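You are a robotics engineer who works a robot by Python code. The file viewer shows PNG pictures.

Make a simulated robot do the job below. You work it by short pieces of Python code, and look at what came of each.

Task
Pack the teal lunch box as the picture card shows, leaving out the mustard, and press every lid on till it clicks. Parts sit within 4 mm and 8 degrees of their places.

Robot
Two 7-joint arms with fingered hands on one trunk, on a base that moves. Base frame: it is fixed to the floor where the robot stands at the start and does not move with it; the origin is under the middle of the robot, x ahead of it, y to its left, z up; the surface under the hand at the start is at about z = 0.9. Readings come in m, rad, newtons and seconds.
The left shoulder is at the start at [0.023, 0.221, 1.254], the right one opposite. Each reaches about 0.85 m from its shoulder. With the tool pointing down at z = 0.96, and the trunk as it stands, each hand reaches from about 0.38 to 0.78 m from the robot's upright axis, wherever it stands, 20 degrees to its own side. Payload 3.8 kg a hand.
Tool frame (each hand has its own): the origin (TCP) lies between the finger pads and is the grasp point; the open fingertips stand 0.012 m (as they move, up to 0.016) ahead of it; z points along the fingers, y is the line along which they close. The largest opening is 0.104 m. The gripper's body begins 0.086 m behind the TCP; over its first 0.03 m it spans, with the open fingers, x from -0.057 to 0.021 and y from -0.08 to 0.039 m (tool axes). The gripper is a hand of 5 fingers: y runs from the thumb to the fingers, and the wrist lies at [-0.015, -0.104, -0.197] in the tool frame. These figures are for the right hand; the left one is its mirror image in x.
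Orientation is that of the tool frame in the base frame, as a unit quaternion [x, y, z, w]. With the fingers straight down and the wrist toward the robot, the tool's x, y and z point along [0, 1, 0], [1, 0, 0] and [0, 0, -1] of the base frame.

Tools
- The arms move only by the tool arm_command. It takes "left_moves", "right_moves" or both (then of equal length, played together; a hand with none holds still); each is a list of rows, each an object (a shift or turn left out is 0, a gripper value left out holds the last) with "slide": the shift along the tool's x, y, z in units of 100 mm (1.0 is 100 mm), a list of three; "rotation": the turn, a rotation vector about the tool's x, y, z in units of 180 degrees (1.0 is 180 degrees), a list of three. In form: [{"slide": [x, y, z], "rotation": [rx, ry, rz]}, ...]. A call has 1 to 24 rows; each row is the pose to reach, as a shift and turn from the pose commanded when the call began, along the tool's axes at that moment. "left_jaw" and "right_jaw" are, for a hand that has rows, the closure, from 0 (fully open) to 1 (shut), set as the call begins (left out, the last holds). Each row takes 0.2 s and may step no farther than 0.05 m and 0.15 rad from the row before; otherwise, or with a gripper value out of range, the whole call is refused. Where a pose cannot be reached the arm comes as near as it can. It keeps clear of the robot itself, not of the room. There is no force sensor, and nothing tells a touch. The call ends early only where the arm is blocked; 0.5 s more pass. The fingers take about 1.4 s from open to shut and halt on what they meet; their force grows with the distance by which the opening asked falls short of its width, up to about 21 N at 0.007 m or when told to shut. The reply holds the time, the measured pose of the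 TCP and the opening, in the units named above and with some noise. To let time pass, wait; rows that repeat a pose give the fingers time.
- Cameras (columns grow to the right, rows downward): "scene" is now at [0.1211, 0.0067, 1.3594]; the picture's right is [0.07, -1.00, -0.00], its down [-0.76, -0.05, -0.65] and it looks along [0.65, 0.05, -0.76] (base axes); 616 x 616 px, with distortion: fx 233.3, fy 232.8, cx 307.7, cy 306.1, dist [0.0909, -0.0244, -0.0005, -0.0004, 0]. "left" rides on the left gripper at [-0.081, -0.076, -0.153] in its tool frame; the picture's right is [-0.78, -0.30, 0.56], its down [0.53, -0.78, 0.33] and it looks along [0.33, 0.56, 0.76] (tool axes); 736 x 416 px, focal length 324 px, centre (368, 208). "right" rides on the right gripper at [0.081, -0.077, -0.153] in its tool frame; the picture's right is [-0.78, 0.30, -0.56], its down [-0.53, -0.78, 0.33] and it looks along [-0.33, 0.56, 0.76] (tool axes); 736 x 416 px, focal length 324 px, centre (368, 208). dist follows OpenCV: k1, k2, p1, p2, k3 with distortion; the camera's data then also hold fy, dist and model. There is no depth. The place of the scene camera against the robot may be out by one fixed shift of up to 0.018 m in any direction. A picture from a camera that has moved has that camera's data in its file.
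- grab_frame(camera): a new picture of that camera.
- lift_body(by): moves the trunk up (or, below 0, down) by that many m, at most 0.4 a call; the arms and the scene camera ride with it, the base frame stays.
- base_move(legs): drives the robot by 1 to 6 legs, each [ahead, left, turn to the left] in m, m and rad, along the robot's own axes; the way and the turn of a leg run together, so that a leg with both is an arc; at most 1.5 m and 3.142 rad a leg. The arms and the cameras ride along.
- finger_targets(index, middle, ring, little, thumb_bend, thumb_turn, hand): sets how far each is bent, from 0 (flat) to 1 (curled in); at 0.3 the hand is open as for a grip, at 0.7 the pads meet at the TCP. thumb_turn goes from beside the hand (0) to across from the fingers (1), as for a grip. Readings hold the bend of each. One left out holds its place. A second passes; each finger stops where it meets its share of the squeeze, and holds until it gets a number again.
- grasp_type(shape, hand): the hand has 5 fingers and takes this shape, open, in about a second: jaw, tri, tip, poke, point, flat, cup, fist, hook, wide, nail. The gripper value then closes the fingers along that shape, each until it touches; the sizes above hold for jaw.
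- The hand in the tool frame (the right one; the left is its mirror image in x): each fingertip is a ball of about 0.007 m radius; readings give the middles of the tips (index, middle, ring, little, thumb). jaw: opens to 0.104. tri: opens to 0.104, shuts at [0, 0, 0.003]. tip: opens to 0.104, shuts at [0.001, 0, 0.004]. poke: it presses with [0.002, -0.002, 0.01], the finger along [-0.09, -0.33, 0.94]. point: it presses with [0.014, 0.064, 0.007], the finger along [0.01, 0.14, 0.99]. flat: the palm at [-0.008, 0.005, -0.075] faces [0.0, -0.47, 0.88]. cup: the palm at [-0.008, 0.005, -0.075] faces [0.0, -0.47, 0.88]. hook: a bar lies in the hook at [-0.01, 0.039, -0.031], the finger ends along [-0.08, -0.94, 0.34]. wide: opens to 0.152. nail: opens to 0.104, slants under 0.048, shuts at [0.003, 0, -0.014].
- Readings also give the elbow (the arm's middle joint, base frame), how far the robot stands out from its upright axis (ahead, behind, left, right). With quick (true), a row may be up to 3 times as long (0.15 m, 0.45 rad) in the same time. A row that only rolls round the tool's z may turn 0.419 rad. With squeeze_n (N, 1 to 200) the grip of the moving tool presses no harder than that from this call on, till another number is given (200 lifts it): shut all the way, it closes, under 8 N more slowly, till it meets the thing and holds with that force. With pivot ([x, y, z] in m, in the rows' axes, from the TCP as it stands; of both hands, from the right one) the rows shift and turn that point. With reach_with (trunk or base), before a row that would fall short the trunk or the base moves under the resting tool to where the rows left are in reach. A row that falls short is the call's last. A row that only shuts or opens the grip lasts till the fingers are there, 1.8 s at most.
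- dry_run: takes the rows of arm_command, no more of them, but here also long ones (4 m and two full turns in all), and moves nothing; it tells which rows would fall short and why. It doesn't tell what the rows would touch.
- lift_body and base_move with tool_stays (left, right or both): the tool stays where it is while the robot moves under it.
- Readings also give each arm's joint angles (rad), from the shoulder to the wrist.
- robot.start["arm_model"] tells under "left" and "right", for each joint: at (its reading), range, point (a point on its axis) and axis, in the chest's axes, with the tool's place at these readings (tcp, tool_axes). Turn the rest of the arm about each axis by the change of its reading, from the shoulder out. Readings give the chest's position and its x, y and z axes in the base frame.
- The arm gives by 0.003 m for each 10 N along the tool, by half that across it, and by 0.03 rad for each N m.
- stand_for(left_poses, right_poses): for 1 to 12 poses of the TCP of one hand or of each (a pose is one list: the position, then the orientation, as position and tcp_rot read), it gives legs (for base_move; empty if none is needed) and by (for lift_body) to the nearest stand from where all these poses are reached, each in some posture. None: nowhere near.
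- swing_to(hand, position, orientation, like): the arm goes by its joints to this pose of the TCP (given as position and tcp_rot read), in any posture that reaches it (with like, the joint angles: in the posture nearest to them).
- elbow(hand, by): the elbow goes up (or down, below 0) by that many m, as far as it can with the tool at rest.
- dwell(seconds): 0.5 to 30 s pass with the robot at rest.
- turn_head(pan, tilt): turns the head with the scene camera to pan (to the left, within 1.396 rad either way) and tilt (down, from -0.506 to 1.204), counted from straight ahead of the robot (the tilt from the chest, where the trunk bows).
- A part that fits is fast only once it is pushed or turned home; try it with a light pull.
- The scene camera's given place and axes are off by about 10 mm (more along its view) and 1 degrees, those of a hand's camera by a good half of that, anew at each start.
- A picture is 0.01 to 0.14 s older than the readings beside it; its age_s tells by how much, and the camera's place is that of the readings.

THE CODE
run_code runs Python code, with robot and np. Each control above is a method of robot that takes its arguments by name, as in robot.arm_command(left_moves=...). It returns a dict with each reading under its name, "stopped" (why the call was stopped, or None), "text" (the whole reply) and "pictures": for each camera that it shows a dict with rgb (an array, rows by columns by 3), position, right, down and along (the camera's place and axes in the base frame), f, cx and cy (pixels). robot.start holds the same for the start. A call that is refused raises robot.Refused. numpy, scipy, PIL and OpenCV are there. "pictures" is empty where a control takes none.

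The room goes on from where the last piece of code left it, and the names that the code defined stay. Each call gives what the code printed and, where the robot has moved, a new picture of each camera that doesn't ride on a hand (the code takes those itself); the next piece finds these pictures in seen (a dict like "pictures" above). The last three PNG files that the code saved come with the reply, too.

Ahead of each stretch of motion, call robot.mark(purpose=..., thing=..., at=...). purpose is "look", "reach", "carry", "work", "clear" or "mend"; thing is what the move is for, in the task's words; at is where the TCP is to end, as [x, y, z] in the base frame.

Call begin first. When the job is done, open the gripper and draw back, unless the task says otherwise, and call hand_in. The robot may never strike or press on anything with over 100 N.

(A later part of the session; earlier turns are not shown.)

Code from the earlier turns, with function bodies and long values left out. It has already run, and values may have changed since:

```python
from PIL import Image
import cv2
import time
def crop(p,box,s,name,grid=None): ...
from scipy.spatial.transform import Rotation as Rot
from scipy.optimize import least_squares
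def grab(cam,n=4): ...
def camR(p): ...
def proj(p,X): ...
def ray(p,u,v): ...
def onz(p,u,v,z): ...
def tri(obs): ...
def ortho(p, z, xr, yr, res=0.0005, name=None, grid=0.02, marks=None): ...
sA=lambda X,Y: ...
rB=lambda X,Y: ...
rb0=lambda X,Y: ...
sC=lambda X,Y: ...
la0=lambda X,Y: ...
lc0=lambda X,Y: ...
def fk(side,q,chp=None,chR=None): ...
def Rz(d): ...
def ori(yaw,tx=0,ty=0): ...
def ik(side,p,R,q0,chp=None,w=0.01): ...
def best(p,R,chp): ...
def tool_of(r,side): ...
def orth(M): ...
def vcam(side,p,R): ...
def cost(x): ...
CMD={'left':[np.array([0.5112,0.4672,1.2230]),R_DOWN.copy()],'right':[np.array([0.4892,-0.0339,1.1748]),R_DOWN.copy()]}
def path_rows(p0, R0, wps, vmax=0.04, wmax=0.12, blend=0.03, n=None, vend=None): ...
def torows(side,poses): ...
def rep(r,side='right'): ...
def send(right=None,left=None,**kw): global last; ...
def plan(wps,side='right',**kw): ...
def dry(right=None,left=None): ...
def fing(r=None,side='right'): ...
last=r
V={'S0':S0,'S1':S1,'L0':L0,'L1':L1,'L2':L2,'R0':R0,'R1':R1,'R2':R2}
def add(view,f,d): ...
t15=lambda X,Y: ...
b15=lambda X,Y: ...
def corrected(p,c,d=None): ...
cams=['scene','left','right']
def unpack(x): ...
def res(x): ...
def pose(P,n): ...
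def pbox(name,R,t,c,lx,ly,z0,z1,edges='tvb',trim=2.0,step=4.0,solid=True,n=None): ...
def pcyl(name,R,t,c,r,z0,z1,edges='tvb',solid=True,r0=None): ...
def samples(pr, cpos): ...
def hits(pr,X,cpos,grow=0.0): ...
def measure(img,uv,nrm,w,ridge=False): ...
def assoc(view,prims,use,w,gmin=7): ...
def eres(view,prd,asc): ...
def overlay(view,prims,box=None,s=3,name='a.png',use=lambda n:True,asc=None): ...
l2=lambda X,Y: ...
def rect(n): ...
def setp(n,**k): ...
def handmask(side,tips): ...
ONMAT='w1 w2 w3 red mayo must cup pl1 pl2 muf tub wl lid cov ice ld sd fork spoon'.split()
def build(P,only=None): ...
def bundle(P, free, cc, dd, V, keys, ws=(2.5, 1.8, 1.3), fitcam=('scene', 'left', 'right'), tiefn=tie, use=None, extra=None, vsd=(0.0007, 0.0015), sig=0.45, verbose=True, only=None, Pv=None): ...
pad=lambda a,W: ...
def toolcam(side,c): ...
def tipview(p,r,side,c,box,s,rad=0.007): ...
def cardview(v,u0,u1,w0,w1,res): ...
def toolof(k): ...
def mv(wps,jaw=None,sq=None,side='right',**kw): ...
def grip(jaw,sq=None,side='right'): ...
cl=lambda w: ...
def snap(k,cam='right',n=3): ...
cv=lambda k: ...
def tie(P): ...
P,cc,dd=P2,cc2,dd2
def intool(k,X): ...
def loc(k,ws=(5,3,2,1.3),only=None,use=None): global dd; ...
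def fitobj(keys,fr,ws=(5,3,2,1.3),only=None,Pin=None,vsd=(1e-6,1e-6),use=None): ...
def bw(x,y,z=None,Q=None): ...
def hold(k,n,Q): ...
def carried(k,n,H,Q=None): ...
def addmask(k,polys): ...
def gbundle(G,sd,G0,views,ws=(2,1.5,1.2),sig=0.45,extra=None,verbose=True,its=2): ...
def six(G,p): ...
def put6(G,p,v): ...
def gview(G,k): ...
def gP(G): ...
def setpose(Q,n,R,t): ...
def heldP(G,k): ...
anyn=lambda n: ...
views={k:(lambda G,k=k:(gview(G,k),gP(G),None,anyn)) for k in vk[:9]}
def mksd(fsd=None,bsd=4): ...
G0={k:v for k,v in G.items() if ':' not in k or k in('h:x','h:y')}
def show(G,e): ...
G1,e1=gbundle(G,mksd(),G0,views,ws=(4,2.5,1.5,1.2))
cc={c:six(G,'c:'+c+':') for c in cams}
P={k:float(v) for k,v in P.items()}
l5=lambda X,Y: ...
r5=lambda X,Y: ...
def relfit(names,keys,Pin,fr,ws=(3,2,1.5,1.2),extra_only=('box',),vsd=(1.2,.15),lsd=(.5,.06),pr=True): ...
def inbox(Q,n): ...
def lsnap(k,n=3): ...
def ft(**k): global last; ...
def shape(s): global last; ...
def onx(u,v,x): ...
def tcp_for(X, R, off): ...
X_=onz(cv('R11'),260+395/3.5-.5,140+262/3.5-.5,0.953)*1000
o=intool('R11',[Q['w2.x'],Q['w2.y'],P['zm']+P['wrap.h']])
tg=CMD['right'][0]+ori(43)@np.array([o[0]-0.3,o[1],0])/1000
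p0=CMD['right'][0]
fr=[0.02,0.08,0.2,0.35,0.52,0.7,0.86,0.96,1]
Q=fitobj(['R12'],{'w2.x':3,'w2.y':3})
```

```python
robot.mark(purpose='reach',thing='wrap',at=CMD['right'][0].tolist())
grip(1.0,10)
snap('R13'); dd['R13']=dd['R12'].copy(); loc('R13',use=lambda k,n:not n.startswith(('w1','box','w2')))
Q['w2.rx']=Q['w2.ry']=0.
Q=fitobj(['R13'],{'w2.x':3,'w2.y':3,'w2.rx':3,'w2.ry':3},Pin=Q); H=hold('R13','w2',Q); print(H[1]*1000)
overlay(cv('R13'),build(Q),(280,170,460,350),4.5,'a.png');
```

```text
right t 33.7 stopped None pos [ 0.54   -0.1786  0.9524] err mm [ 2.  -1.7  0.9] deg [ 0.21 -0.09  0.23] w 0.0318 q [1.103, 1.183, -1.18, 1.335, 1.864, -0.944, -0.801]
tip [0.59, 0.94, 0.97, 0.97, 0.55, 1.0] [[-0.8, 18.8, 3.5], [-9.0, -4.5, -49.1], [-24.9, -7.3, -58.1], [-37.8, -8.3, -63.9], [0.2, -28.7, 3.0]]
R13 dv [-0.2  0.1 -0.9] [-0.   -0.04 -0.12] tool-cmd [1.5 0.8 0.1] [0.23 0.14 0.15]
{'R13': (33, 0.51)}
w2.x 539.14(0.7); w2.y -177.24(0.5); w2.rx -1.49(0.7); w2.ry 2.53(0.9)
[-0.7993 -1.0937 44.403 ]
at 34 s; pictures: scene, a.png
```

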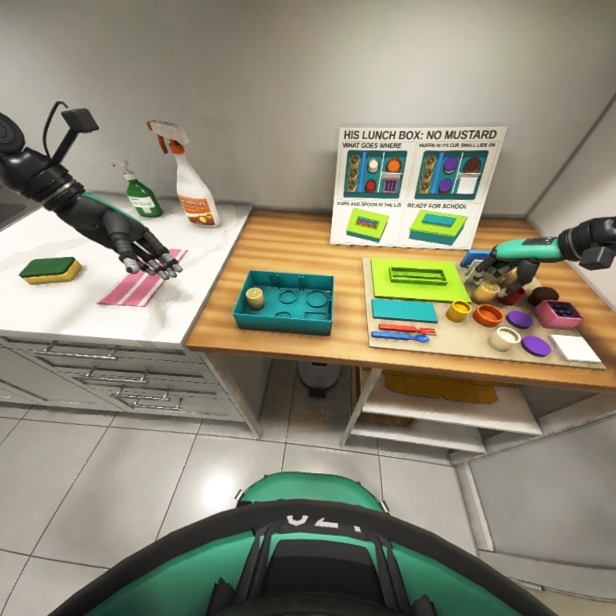

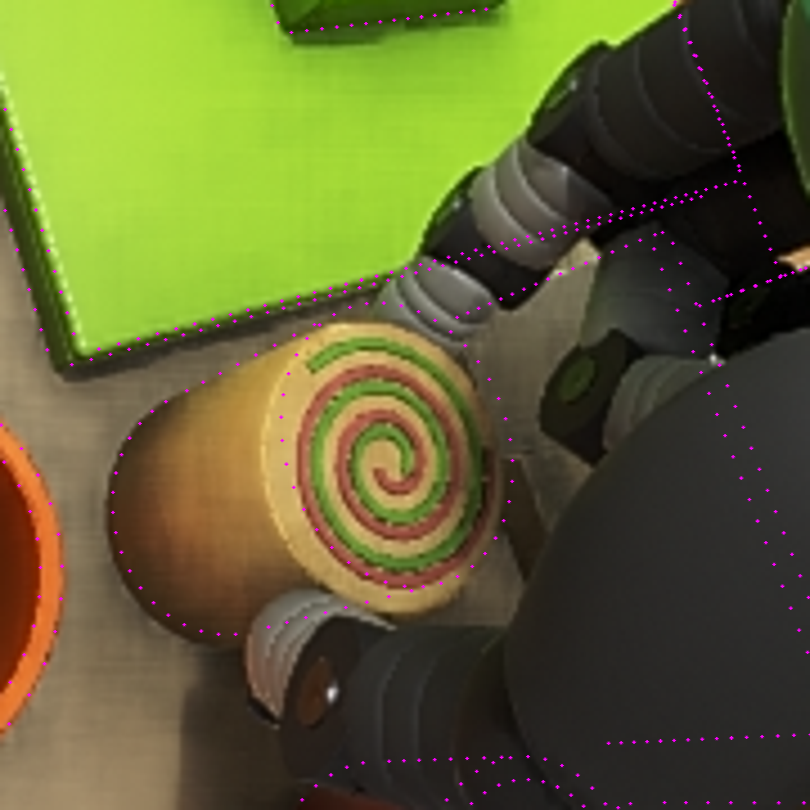

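```python
def tighten(p):
    hsv=cv2.cvtColor(p['rgb'],cv2.COLOR_RGB2HSV).astype(int); h,s,v=hsv[...,0],hsv[...,1],hsv[...,2]
    geo=cv2.dilate(handmask('right',np.array(p['r']['right_fingertips'])).astype(np.uint8),np.ones((9,9),np.uint8))
    m=((((s<62)&(v<190))|(v<38)|((h>62)&(h<84)&(s>60)))&(geo>0)).astype(np.uint8)
    m=cv2.morphologyEx(m,cv2.MORPH_OPEN,np.ones((3,3),np.uint8)); m=cv2.dilate(cv2.morphologyEx(m,cv2.MORPH_CLOSE,np.ones((5,5),np.uint8)),np.ones((5,5),np.uint8))
    p['mask']=m>0
def rsnap(k,like=None):
    p=snap(k); tighten(p)
    if like: dd[k]=dd[like].copy()
    return p
def fromtool(k,n,Q,off,keepz=True):
    a,B=toolof(k); X=a*1000+B@np.array(off,float); Q=dict(Q); Q[n+'.x'],Q[n+'.y']=X[:2]; return Q
tighten(V['R13']); Q=fromtool('R13','w2',Q,[0,-4.7,0]); Q['w2.rx']=Q['w2.ry']=0.
Q=fitobj(['R13'],{'w2.x':3,'w2.y':3,'w2.rx':3,'w2.ry':3},Pin=Q,ws=(3,2,1.5)); H=hold('R13','w2',Q); print(H[1]*1000,H[0][:,2])
ZF=905.0
def lean(C,udeg,th,r,z=ZF):
    """object pose leaning by th away from direction udeg (box frame), inner bottom edge on the floor; C box xy"""
    u=Rz(P['box.a']+udeg)@np.array([1.,0,0]); Rt=Rot.from_rotvec(np.cross(u,[0,0,1])*np.radians(th)).as_matrix()
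    E=bw(C[0],C[1],z)-u*r/1000; return Rt,E+Rt@u*r/1000
Rt,tb=lean((43.9,79),45,7,18.3); Rh=Rt@ori(45+P['box.a']); tg=tb-Rh@H[1]; print(tg,Rt[:,2])
hov=tg+np.array([-0.002,-0.002,0.062]); p0=CMD['right'][0]
pa=plan([(np.r_[p0[:2],1.035],ori(43)),(np.r_[hov[:2],1.035],Rh),(hov,Rh)],blend=0.04)
robot.mark(purpose='carry',thing='wrap',at=tg.tolist())
send(pa); fing()
rsnap('R14'); lsnap('L14')
Q=carried('R14','w2',H,Q)
Q=relfit(['w2'],['R14','L14'],Q,{'w2.x':3,'w2.y':3,'w2.z':2,'w2.rx':4,'w2.ry':4},ws=(5,3,2,1.5,1.2))
def two(Q,rk,lk,rb=(210,140,510,400),lb=(425,20,680,228),name='a.png',use=lambda n:True):
    pr=build(Q) if Q else []
    a=overlay(cv(rk),pr,rb,780/(rb[3]-rb[1]),None,use); b=overlay(cv(lk),pr,lb,780/(lb[3]-lb[1]),None,use); h=min(len(a),len(b))
    Image.fromarray(np.hstack([a[:h],b[:h]])).save(name)
two(Q,'R14','L14'); H2=hold('R14','w2',Q); print(H2[1]*1000,H2[0][:,2])
```

```text
{'R13': (42, 0.42)}
w2.x 536.51(0.6); w2.y -179.85(0.6); w2.rx -0.01(0.8); w2.ry 0.63(1.0)
[-0.911  -4.7993 44.3988] [-0.0027  0.0092 -1.    ]
[0.5334 0.3652 0.9519] [-0.0895 -0.0827  0.9925]
right t 37.8 stopped None pos [0.5324 0.3626 1.015 ] err mm [ 1.  -0.6  1.1] deg [-0.09  0.08  0.25] w 0.0293 q [1.363, 0.169, -1.417, 1.412, 0.916, -0.963, 0.579]
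tip [0.6, 1.0, 1.0, 1.0, 0.55, 1.0] [[0.0, 19.0, 3.8], [-9.6, -2.1, -58.2], [-24.9, -4.7, -64.9], [-36.7, -5.9, -69.9], [0.2, -28.7, 3.0]]
{'R14': (193, 0.21), 'L14': (404, 0.16)}
  R14 [-0.97 -0.2   1.25 -0.06  0.03 -0.05]  L14 [ 0.01  0.03 -0.05 -0.01 -0.01  0.  ]
  w2 x 42.5 y 79.2 z 971.2 tilt 4.7 -5.6 yaw 1.8 {'x': 0.3, 'y': 0.3, 'z': 0.4, 'rx': 0.5, 'ry': 0.5}
[-0.3009 -2.8641 43.9661] [ 0.0069 -0.007  -1.    ]
at 38 s; pictures: scene, a.png
```

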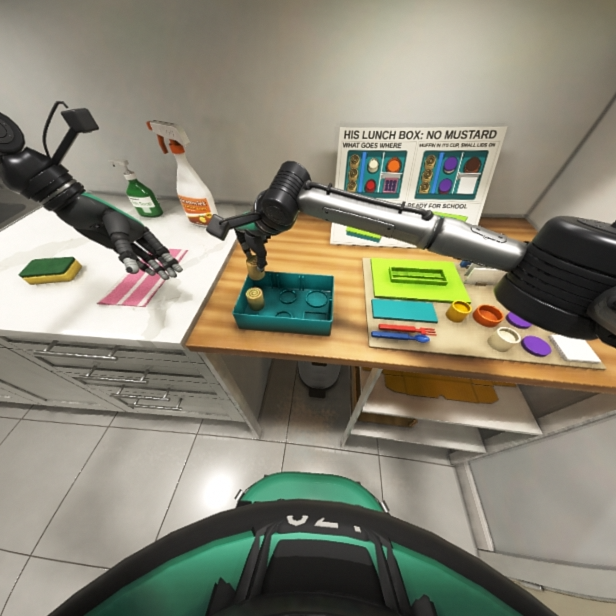

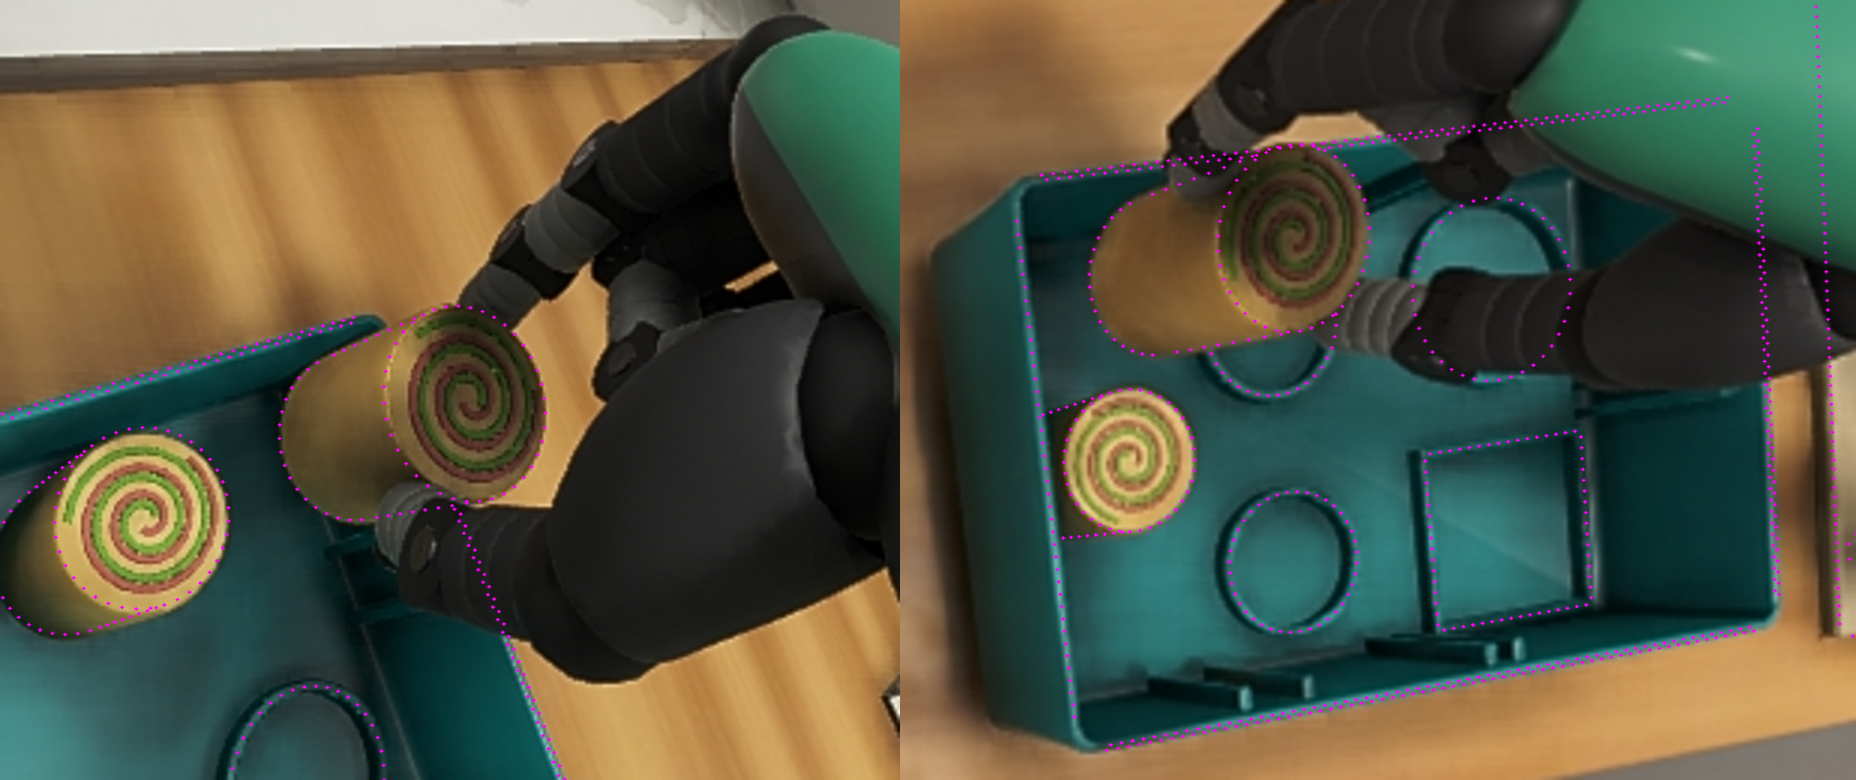

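```python
Q1=relfit(['w1'],['R14','L14'],Q,{'w1.x':2,'w1.y':2,'w1.z':2})
for n in 'xyz': P['w1.'+n]=Q['w1.'+n]=Q1['w1.'+n]
ZF=float(Q1['w1.z']); 
def objp(Q,n): return np.array([Q[n+'.x'],Q[n+'.y'],Q[n+'.z']])/1000
Rt,tb=lean((43.6,78.8),45,7.3,18.3,ZF-0.3); d=tb-objp(Q,'w2'); print(ZF,d)
tg=CMD['right'][0]+d
mv([(tg+[-0.0005,-0.0005,0.02],Rh),(tg,Rh)],vmax=0.02,blend=0.005); fing()
rsnap('R15','R14'); lsnap('L15')
Q=carried('R15','w2',H2,Q)
Q=relfit(['w2'],['R15','L15'],Q,{'w2.x':2,'w2.y':2,'w2.z':1,'w2.rx':3,'w2.ry':3},extra_only=('box','w1'))
two(Q,'R15','L15'); print(hold('R15','w2',Q)[1]*1000)
```

```text
{'R14': (212, 0.22), 'L14': (399, 0.14)}
  R14 [-1.   -0.2   1.29 -0.05  0.03 -0.04]  L14 [-0.    0.01 -0.08 -0.01 -0.01  0.01]
  w1 x 0.7 y 79.2 z 904.3 tilt 0.0 0.0 yaw 2.3 {'x': 0.2, 'y': 0.2, 'z': 0.5}
904.3085651415837 [ 0.001  -0.0005 -0.0648]
right t 39.9 stopped None pos [0.5316 0.3629 0.9496] err mm [-0.7  0.2  0.6] deg [-0.13 -0.02  0.25] w 0.0293 q [1.271, 0.155, -1.482, 1.349, 0.827, -0.85, 0.597]
tip [0.59, 1.0, 1.0, 1.0, 0.58, 1.0] [[0.0, 20.0, 4.8], [-9.6, -2.1, -58.2], [-24.9, -3.7, -64.6], [-36.7, -5.9, -69.9], [0.1, -27.2, 3.6]]
{'R15': (212, 0.27), 'L15': (359, 0.14)}
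  R15 [-0.42 -0.34 -0.14 -0.05 -0.   -0.06]  L15 [-0.07  0.13 -0.01 -0.01 -0.01  0.02]
  w2 x 42.8 y 78.9 z 907.0 tilt 4.2 -4.7 yaw 1.8 {'x': 0.9, 'y': 0.7, 'z': 0.5, 'rx': 1.0, 'ry': 1.0}
[-0.3474 -2.8621 43.1561]
at 40 s; pictures: scene, a.png
```

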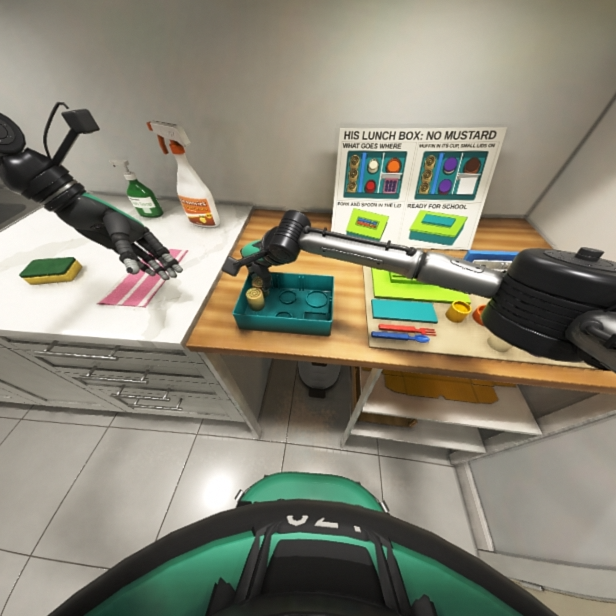

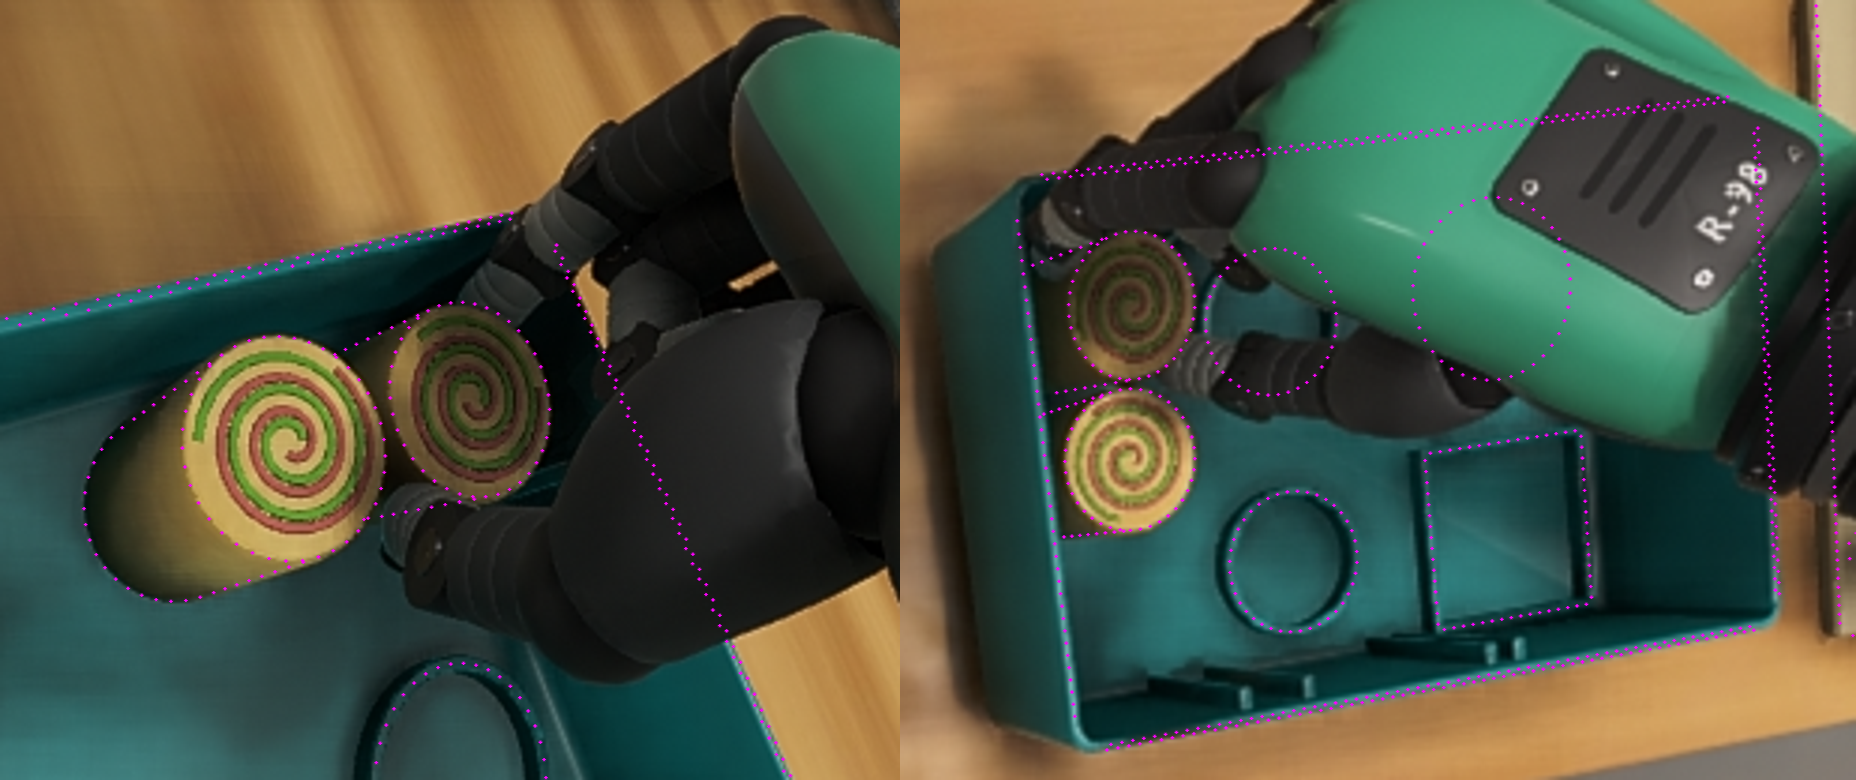

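```python
ZF=904.7
p0,R0_=CMD['right']; iw=-R0_[:,1]*np.array([1,1,0]); iw/=np.linalg.norm(iw); up=np.array([0,0,1.])
rows=[(p0+iw*.0025,R0_),(p0+iw*.0035+up*.001,R0_),(p0+iw*.0035+up*.006,R0_),(p0+iw*.0035+up*.016,R0_)]
R3_=ori(-58); g3=tcp_for([P['w3.x'],P['w3.y'],951.5],R3_,[0,-2,0]); hov=g3+up*.04
rows+=path_rows(*rows[-1],[(np.r_[rows[-1][0][:2],1.02],R0_),(np.r_[hov[:2]+[0,0.03],1.02],ori(-55)),(hov,R3_)],blend=0.04,vmax=0.046,wmax=0.135)
print(len(rows),dry(rows).split('\n')[0])
robot.mark(purpose='clear',thing='wrap',at=hov.tolist())
send(rows,right_jaw=cl(39)); fing()
rsnap('R16'); lsnap('L16')
P['w2.x'],P['w2.y'],P['w2.z']=bw(43.6,79,ZF)*1000; P['w1.z']=ZF
def onmat(k,n): return n.split('/')[0] in MAT
MAT=set(ONMAT)-{'w1','w2'}|{'mat'}
Q=relfit(['w1','w2'],['L16'],P,{'w1.x':2,'w1.y':2,'w2.x':2,'w2.y':2},ws=(4,2.5,1.5))
loc('R16',use=lambda k,n:onmat(k,n) and n!='w3'); Q=fitobj(['R16'],{'w3.x':3,'w3.y':3},Pin=Q); print(intool('R16',[Q['w3.x'],Q['w3.y'],P['zm']+P['wrap.h']]))
two(Q,'R16','L16')
```

```text
22 every row is in reach
right t 44.8 stopped None pos [ 0.5882 -0.2693  0.9915] err mm [ 0.5 -1.7  0. ] deg [0.3  0.2  0.41] w 0.0372 q [1.292, 1.014, -1.269, 1.299, 0.778, -1.374, 1.339]
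tip [0.54, 0.93, 0.95, 0.96, 0.55, 1.0] [[-0.5, 26.8, 5.5], [-9.0, -3.7, -47.1], [-24.6, -7.2, -54.6], [-36.6, -7.4, -62.2], [-0.4, -27.9, 3.1]]
{'L16': (629, 0.16)}
  L16 [-0.05  0.14 -0.01 -0.01 -0.01 -0.  ]
  w1 x -0.4 y 79.5 z 904.7 tilt 0.0 0.0 yaw 2.3 {'x': 0.3, 'y': 0.3}
  w2 x 43.5 y 79.6 z 904.7 tilt 0.0 0.0 yaw 2.3 {'x': 0.5, 'y': 0.5}
R16 dv [0.8 1.4 1.7] [ 0.12 -0.09 -0.11] tool-cmd [1.8 1.7 3.2] [0.05 0.23 0.49]
{'R16': (52, 0.3)}
w3.x 584.73(0.2); w3.y -268.14(0.2)
[-5.0973 -0.6111 41.832 ]
at 45 s; pictures: scene, a.png
```

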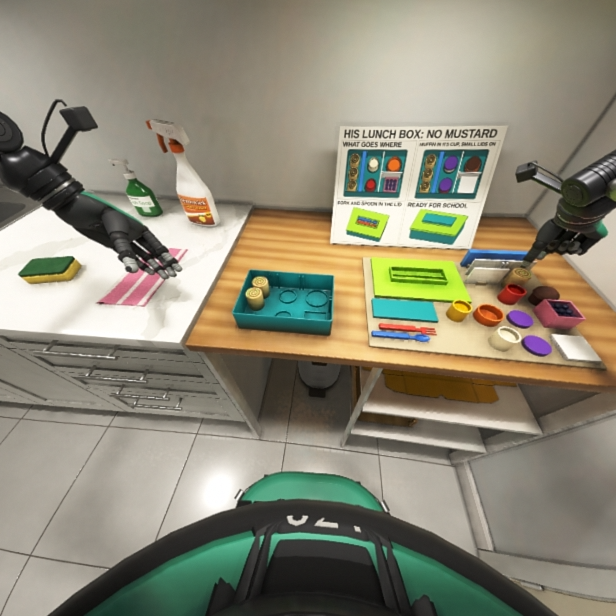

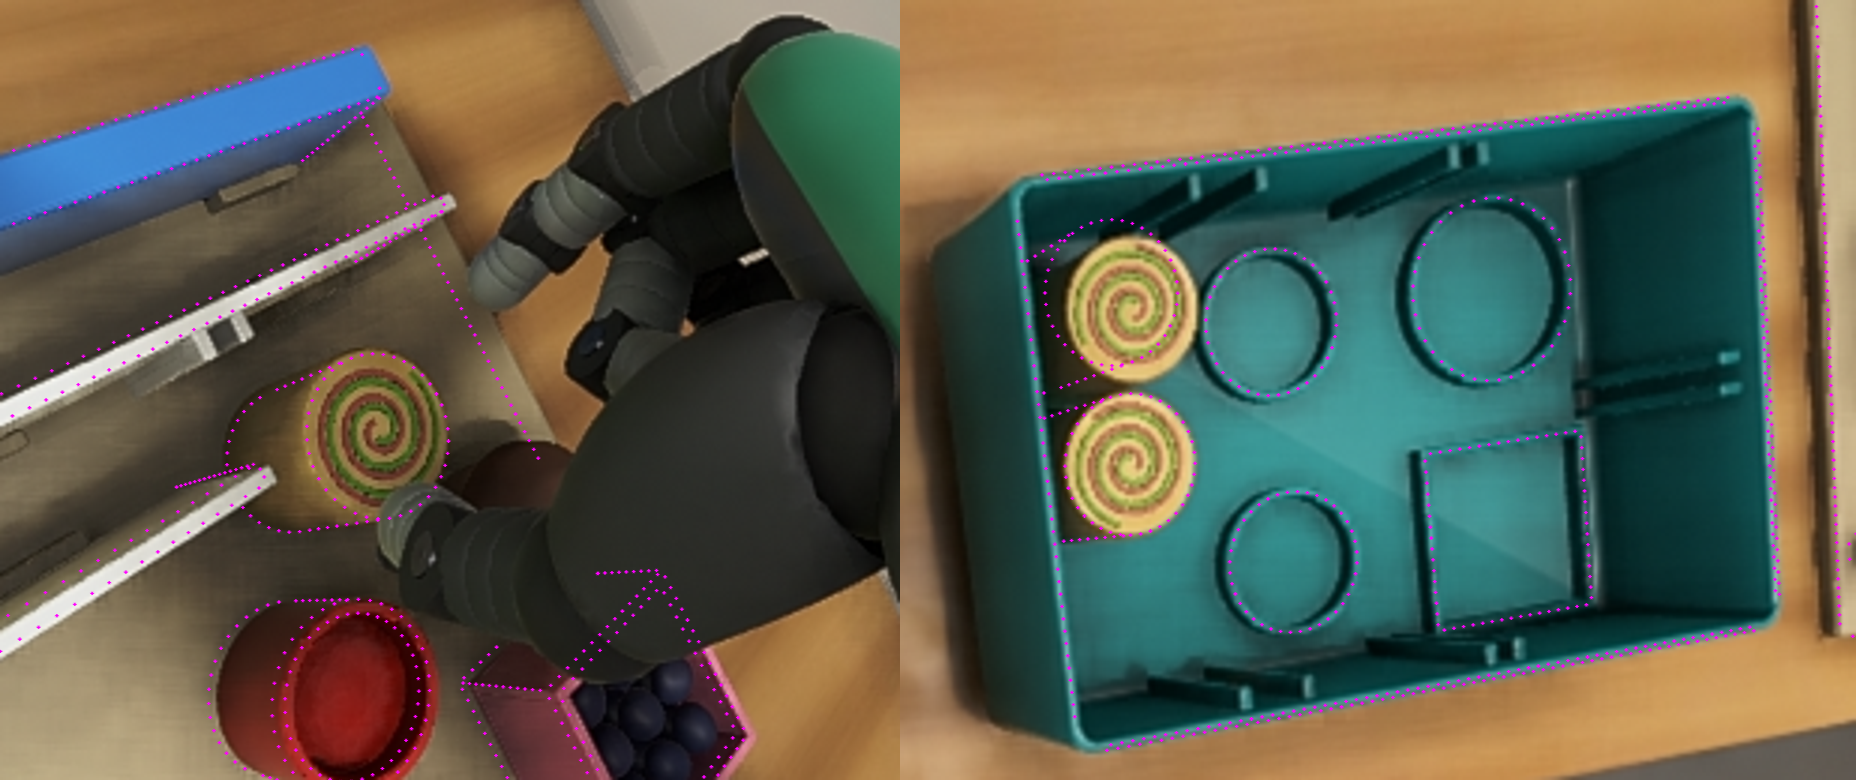

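```python
X_=onz(cv('L16'),486.6,101.6,(ZF+45.7)/1000)*1000; Q['w2.x'],Q['w2.y']=X_[:2]
Q=relfit(['w1','w2'],['L16'],Q,{'w1.x':2,'w1.y':2,'w2.x':2,'w2.y':2},ws=(3,2,1.5))
for n in ('w1.x','w1.y','w2.x','w2.y'): P[n]=Q[n]
snap('S16','scene'); dd['S16']=dd['S1'].copy()
dd['R16']=np.zeros(6); overlay(cv('R16'),build(P),(0,60,520,416),2.7,'a.png')
overlay(cv('S16'),build(P),(225,260,345,345),9,'b.png');
```

```text
{'L16': (655, 0.16)}
  L16 [-0.06  0.15 -0.   -0.01 -0.01 -0.  ]
  w1 x -0.5 y 79.5 z 904.7 tilt 0.0 0.0 yaw 2.3 {'x': 0.3, 'y': 0.3}
  w2 x 38.8 y 74.3 z 904.7 tilt 0.0 0.0 yaw 2.3 {'x': 0.3, 'y': 0.3}
at 45 s; pictures: a.png, b.png
```

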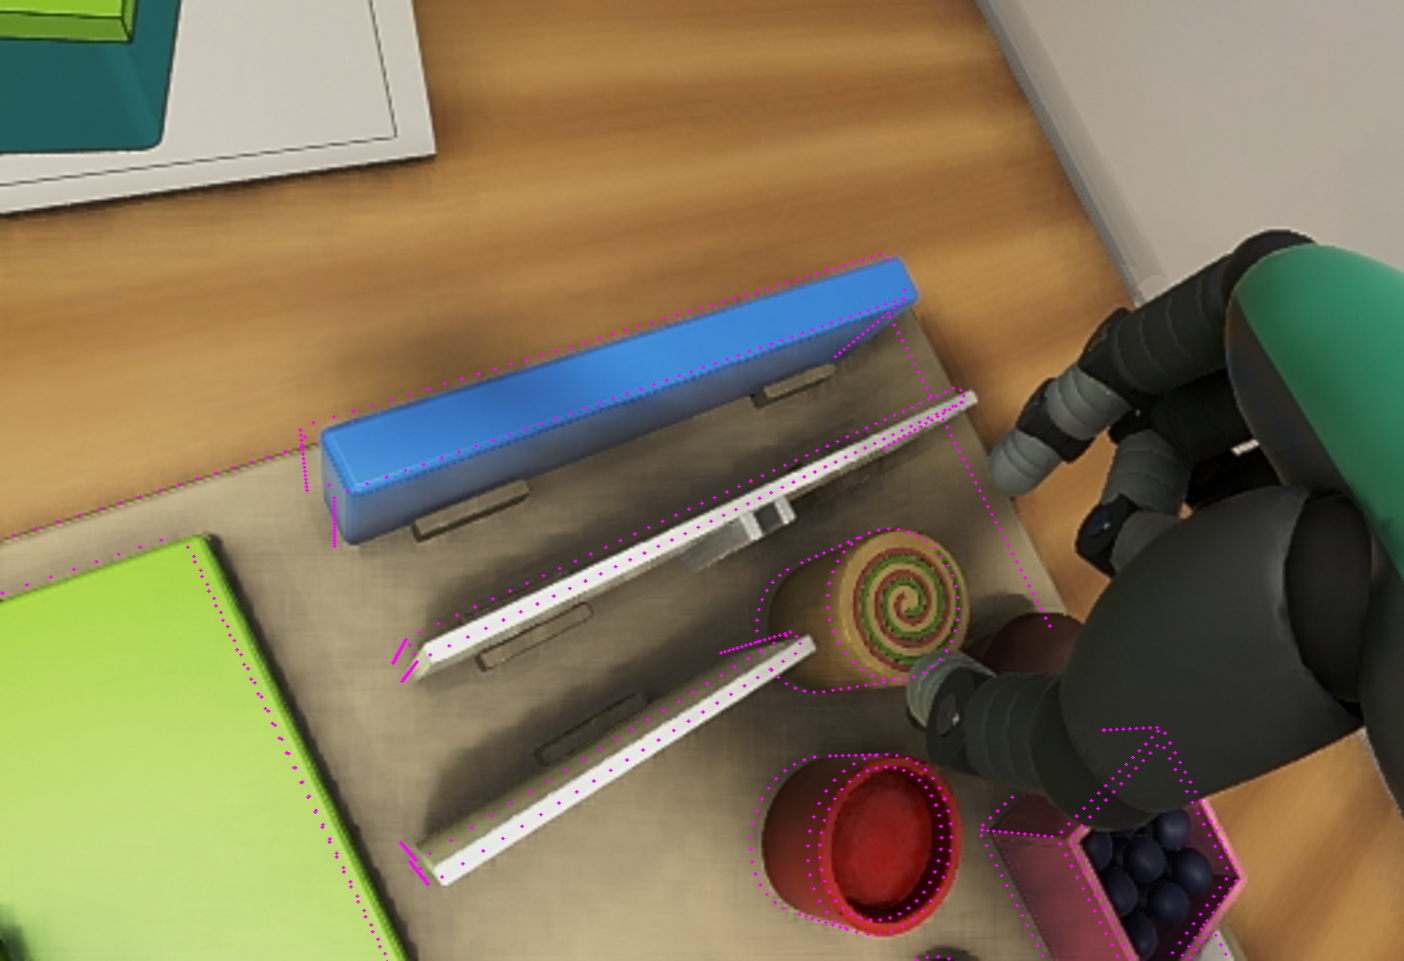

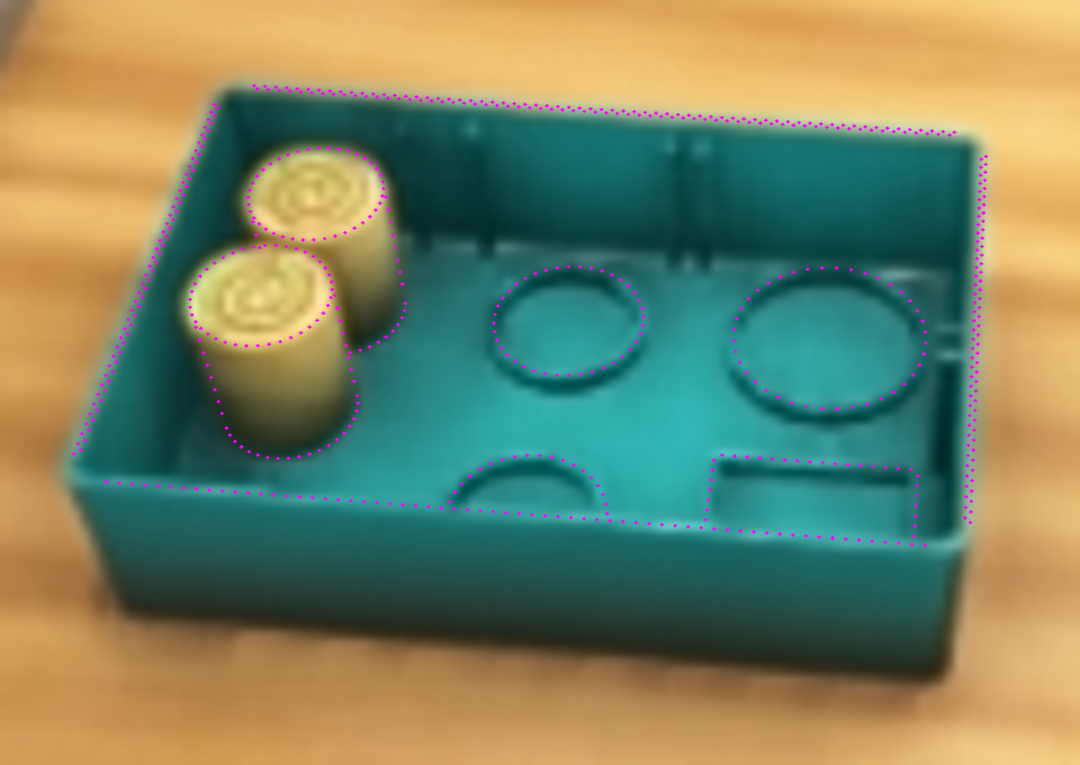

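```python
def pnp(k,pairs,sd=(.004,.004)):
    def f(d): return np.r_[(proj(corrected(V[k],cc[V[k]['cam']],d),[np.array(p[0]) for p in pairs])-np.array([p[1] for p in pairs])).ravel(),d[:3]/sd[0],d[3:]/sd[1]]
    dd[k]=least_squares(f,np.zeros(6),x_scale=1e-3).x; print(k,dd[k][:3]*1000,np.degrees(dd[k][3:]))
def opt(n,x,y,z,Q=None):
    R,t=pose(Q or P,n); return t+R@np.array([x,y,z])/1000
a_=lambda X,Y:(X/2.7-.5,60+Y/2.7-.5)
pnp('R16',[(opt('ice',6.5,68,49),a_(322,431)),(opt('ice',6.5,-68,49),a_(900,257)),(opt('ld',0,68.4,50),a_(429,655)),(opt('ld',0,-68.4,50),a_(975,397)),(opt('sd',0,37.4,50),a_(440,877)),(opt('sd',0,-37.4,50),a_(812,642)),(opt('red',0,0,35.5),a_(888,845)),(opt('w3',0,0,45.7),a_(905,604)),(opt('lid',76,-111,9.7),a_(203,535))])
G=dict(G1); 
for k in ('R7','R9','R10','R12','R14','R15','R16'): put6(G,'v:'+k+':',dd[k]); tighten(V[k]) if k in('R7','R9','R10','R12') else None
now=lambda n:n.split('/')[0] not in('w1','w2')
def PW(G,k):
    Q=gP(G)
    for n in ('w1','w2'):
        for a in 'xyz': Q[n+'.'+a]=P[n+'.'+a]
    if k in('R7',): Q['w2.x'],Q['w2.y'],Q['w2.z']=G['w2.x'],G['w2.y'],G['zm']
    if k in('R9','R10'): Q['w2.x'],Q['w2.y'],Q['w2.z']=529.7,-187.6,907
    if k in('R12',): Q['w2.x'],Q['w2.y'],Q['w2.z']=540.5,-176,907
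    if k in('R14',): Q['w2.z']=970
    return Q
for k in ('R7','R9','R10','R12','R14','R15','R16'): views[k]=lambda G,k=k:(gview(G,k),PW(G,k),None,now)
vk=list(views); sd=mksd()
for k in vk:
    for i in range(6): sd['v:%s:%d'%(k,i)]=.8 if i<3 else .1
t0=time.time(); G3,e3=gbundle(G,sd,G0,views,ws=(2.5,1.8,1.3))
def show(G,e):
    for c in cams: print(c,np.round([G['c:%s:%d'%(c,i)] for i in range(6)],2),np.round([e['c:%s:%d'%(c,i)] for i in range(3)],1))
    print({k:round(float(G[k]),2) for k in e if k[:2] in('b:','h:') or k in ('zm','box.x','box.y','box.a','box.h','box.lx','box.ly','box.rh','lid.lx','lid.ly','cov.ly','w3.x','w3.y')})
    for k in vk: print(k,np.round([G['v:%s:%d'%(k,i)] for i in range(6)],2).tolist(),end=' ')
    print()
show(G3,e3); print(time.time()-t0)
overlay(gview(G3,'R16'),build(PW(G3,'R16')),(0,60,520,416),2.7,'a.png');
```

```text
R16 [ 2.279   1.0722 -0.5479] [-0.0765 -0.2154 -0.2797]
{'S0': (2372, 0.21), 'S1': (2491, 0.24), 'L0': (1077, 0.11), 'L1': (396, 0.16), 'L2': (892, 0.2), 'R0': (2037, 0.14), 'R1': (1624, 0.14), 'R2': (1210, 0.18), 'R3': (734, 0.16), 'R4': (716, 0.15), 'R5': (238, 0.21), 'L5': (197, 0.22), 'R7': (1449, 0.19), 'R9': (1139, 0.16), 'R10': (947, 0.18), 'R12': (928, 0.19), 'R14': (142, 0.23), 'R15': (133, 0.31), 'R16': (685, 0.15)}
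scene [-1.19  9.49  1.82 -0.29  0.22  0.29] [1.3 1.3 1.3]
left [ -3.51   6.94 -11.56  -0.52  -0.48  -0.72] [0.9 0.9 1.2]
right [-1.78 -1.75 -0.19 -0.51  0.68 -0.42] [0.7 0.6 0.9]
{'zm': 907.11, 'box.x': 486.9, 'box.y': 288.26, 'box.a': -2.29, 'box.lx': 145.17, 'box.ly': 215.32, 'box.h': 54.56, 'box.rh': 3.49, 'w3.x': 585.76, 'w3.y': -266.07, 'lid.lx': 152.83, 'lid.ly': 222.59, 'cov.ly': 141.97, 'b:x': 0.85, 'b:y': -0.46, 'b:a': -0.02, 'h:x': 414.88, 'h:y': -98.68, 'h:rx': -0.25, 'h:ry': 0.31}
S0 [-0.09, -0.01, -0.01, -0.01, -0.0, 0.02] S1 [0.01, 0.02, -0.09, 0.01, 0.01, -0.01] L0 [-0.38, 0.05, 0.11, -0.01, 0.05, -0.08] L1 [0.05, 0.13, -0.59, 0.0, -0.02, 0.05] L2 [0.23, 0.17, 0.34, -0.03, -0.04, -0.01] R0 [0.5, -0.06, 0.43, -0.07, 0.06, 0.02] R1 [0.02, 0.27, 0.12, -0.05, -0.0, 0.04] R2 [-0.51, 0.85, -0.48, 0.03, -0.02, 0.06] R3 [0.39, -0.3, 0.07, 0.06, 0.09, 0.13] R4 [0.47, -0.37, 0.03, 0.06, 0.08, 0.14] R5 [-0.06, -1.15, 0.19, -0.04, 0.07, -0.06] L5 [0.14, 0.26, 0.3, -0.0, -0.02, -0.0] R7 [0.41, -0.48, 0.44, 0.01, -0.01, -0.09] R9 [-0.48, 0.64, 0.13, 0.05, -0.08, -0.08] R10 [0.38, -0.47, -0.09, -0.01, 0.03, -0.11] R12 [0.02, 0.07, -0.73, -0.06, -0.03, -0.03] R14 [-0.3, -0.02, 1.03, -0.01, 0.03, -0.03] R15 [0.22, -0.25, -0.21, -0.02, 0.0, -0.0] R16 [0.35, 0.43, -0.28, 0.01, -0.12, -0.04] 
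10.718713521957397
at 45 s; pictures: a.png
```

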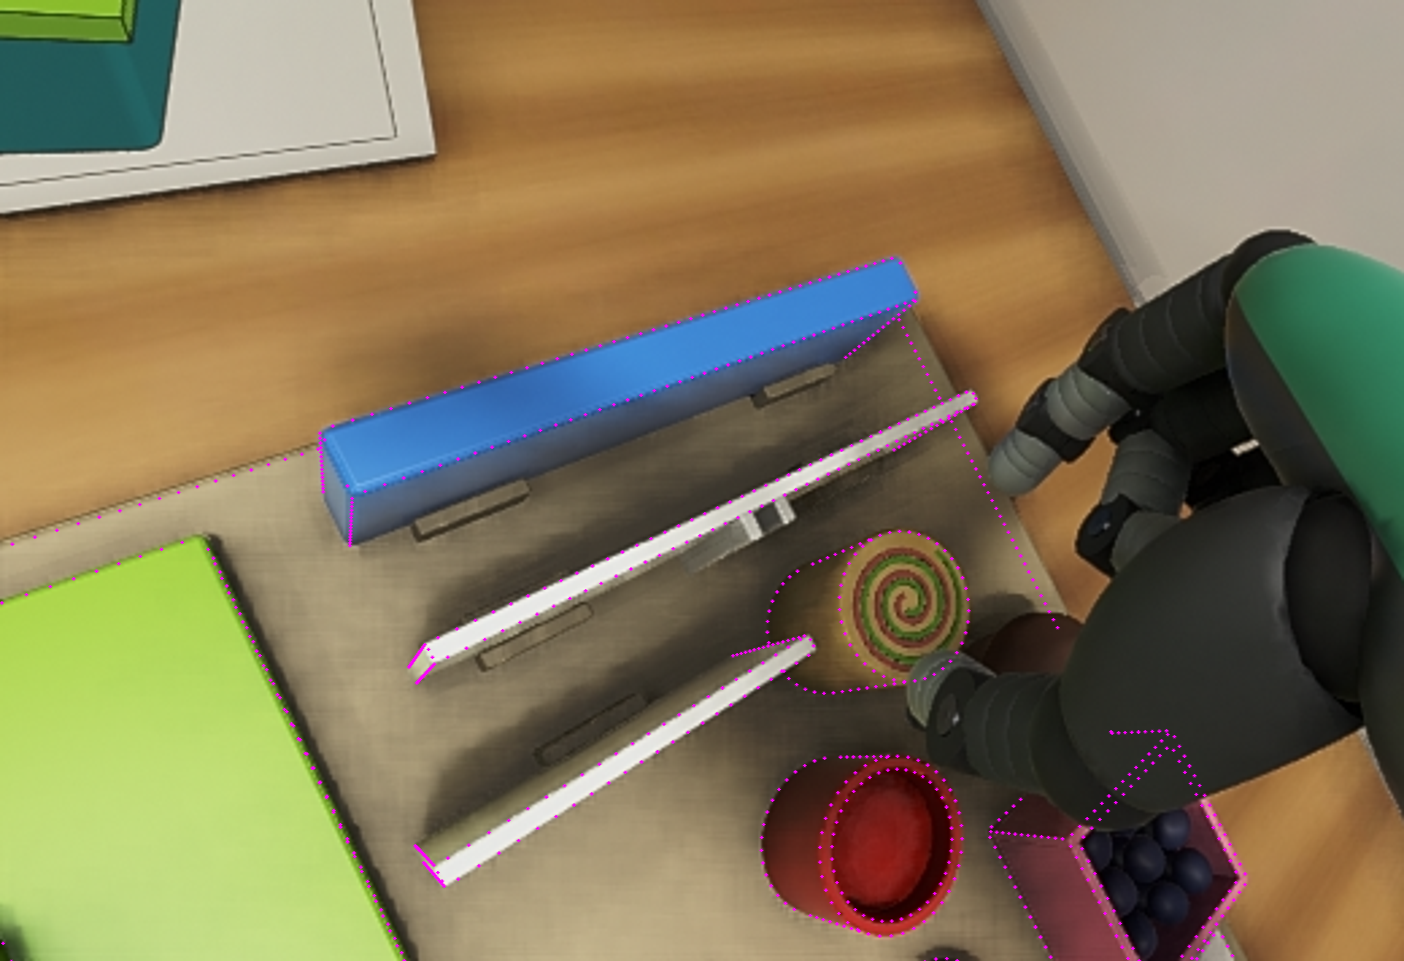

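```python
keep={n:Rz(P['box.a']).T@(objp(P,n)*1000-[P['box.x'],P['box.y'],0]) for n in ('w1','w2')}
G=G3; P={k:float(v) for k,v in gP(G).items()}; cc={c:six(G,'c:'+c+':') for c in cams}
for k in vk: dd[k]=six(G,'v:'+k+':')
P['mat.ly']+=3; P['mat.y']-=1.5; P['box.zf']=1.7; P['box.rh']+=1.3; P['box.z']=902.2; P['box.h']+=.8; P['box.zf']+=.8
def putbox(n,x,y,z,a=0.):
    P[n+'.x'],P[n+'.y'],P[n+'.z']=bw(x,y,z)*1000; P[n+'.a']=P['box.a']+a; P.pop(n+'.rx',None); P.pop(n+'.ry',None)
for n,v in keep.items(): putbox(n,v[0],v[1],ZF)
lsnap('L16'); P=relfit(['w1','w2'],['L16'],P,{'w1.x':2,'w1.y':2,'w2.x':2,'w2.y':2},ws=(3,2,1.5))
def aim(k,X,R,off):
    """TCP command that puts tool point off (mm) on world X (mm), allowing for the offset seen in view k"""
    a,B=toolof(k); return tcp_for(X,R,off)-(a-V[k]['cmd'][0])
print(toolof('R16')[0]-V['R16']['cmd'][0])
tg=aim('R16',[P['w3.x'],P['w3.y'],952.0],R3_,[-0.3,-2,0]); print(tg)
robot.mark(purpose='reach',thing='wrap',at=tg.tolist())
mv([(tg+[0,0,.025],R3_),(tg,R3_)],jaw=cl(47),vmax=0.02,blend=0.005); fing()
rsnap('R17','R16'); loc('R17',ws=(3,2,1.3),use=lambda k,n:onmat(k,n) and n!='w3'); Q=fitobj(['R17'],{'w3.x':3,'w3.y':3}); print(intool('R17',[Q['w3.x'],Q['w3.y'],P['zm']+P['wrap.h']]))
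overlay(cv('R17'),build(Q),(240,130,500,390),3.3,'a.png');
```

```text
{'L16': (656, 0.16)}
  L16 [-0.06  0.14 -0.01 -0.   -0.01 -0.  ]
  w1 x -0.4 y 79.7 z 904.7 tilt 0.0 0.0 yaw 0.0 {'x': 0.3, 'y': 0.3}
  w2 x 38.8 y 74.4 z 904.7 tilt 0.0 0.0 yaw 0.0 {'x': 0.3, 'y': 0.3}
[0.0012 0.0009 0.0011]
[ 0.5859 -0.2685  0.9509]
right t 46.7 stopped None pos [ 0.5867 -0.2689  0.9523] err mm [ 0.8 -0.4  1.4] deg [0.11 0.03 0.05] w 0.0464 q [1.222, 0.993, -1.279, 1.264, 0.747, -1.3, 1.384]
tip [0.52, 0.93, 0.95, 0.96, 0.53, 1.0] [[-0.1, 29.8, 3.9], [-9.0, -3.7, -47.1], [-24.6, -7.2, -54.6], [-36.6, -7.4, -62.2], [-1.3, -30.8, 3.0]]
R17 dv [ 1.7  0.  -0.1] [-0.06 -0.02 -0.05] tool-cmd [2.2 0.8 0.6] [0.2  0.06 0.13]
{'R17': (50, 0.29)}
w3.x 584.53(0.2); w3.y -266.40(0.2)
[-2.3122 -3.0774 -1.4648]
at 47 s; pictures: scene, a.png
```

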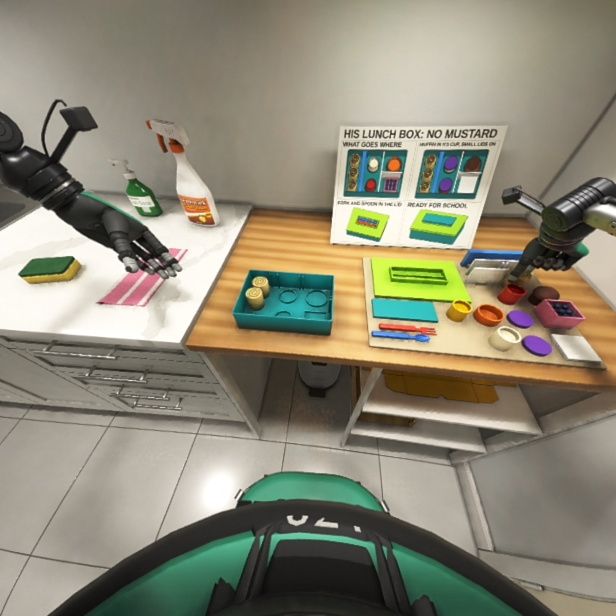

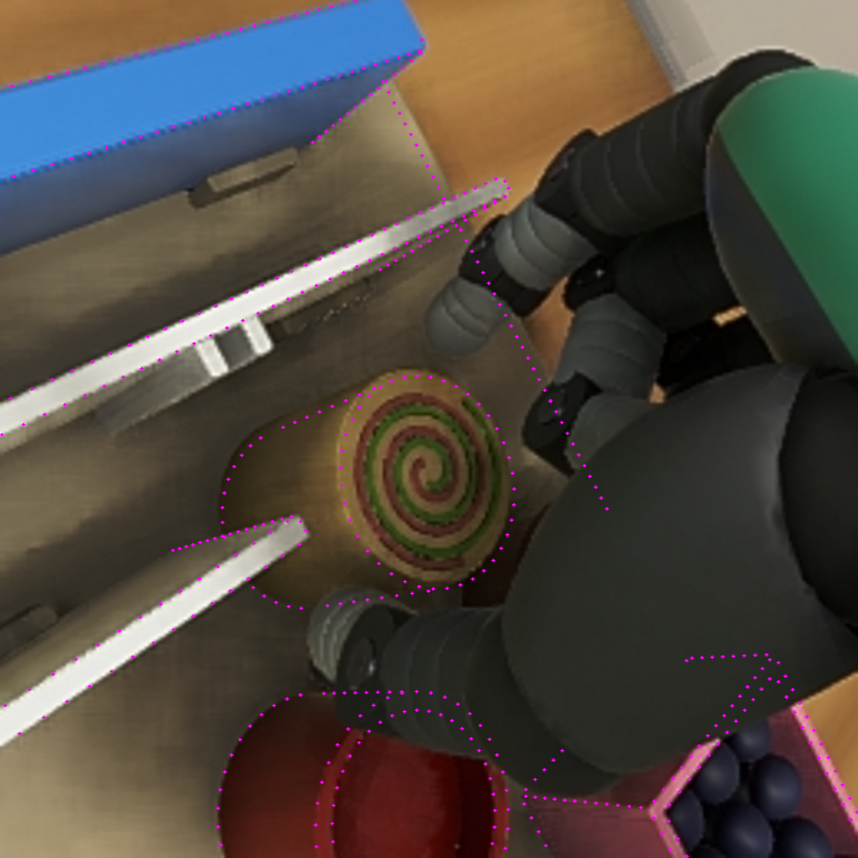

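```python
p0=CMD['right'][0]+R3_@np.array([-0.0013,0,0])
send([(p0,R3_)]*1,right_jaw=1.0,squeeze_n=10); fing()
print(last['right_grip_width'])
```

```text
right t 47.4 stopped None pos [ 0.5858 -0.2711  0.9522] err mm [ 1.  -1.9  1.3] deg [0.11 0.03 0.05] w 0.0362 q [1.22, 0.998, -1.278, 1.267, 0.747, -1.3, 1.382]
tip [0.56, 0.93, 0.95, 0.96, 0.56, 1.0] [[0.7, 25.6, 3.9], [-9.0, -3.7, -47.1], [-24.6, -7.2, -54.6], [-36.6, -7.4, -62.2], [1.1, -25.5, 3.2]]
0.0362
at 47 s; pictures: scene
```

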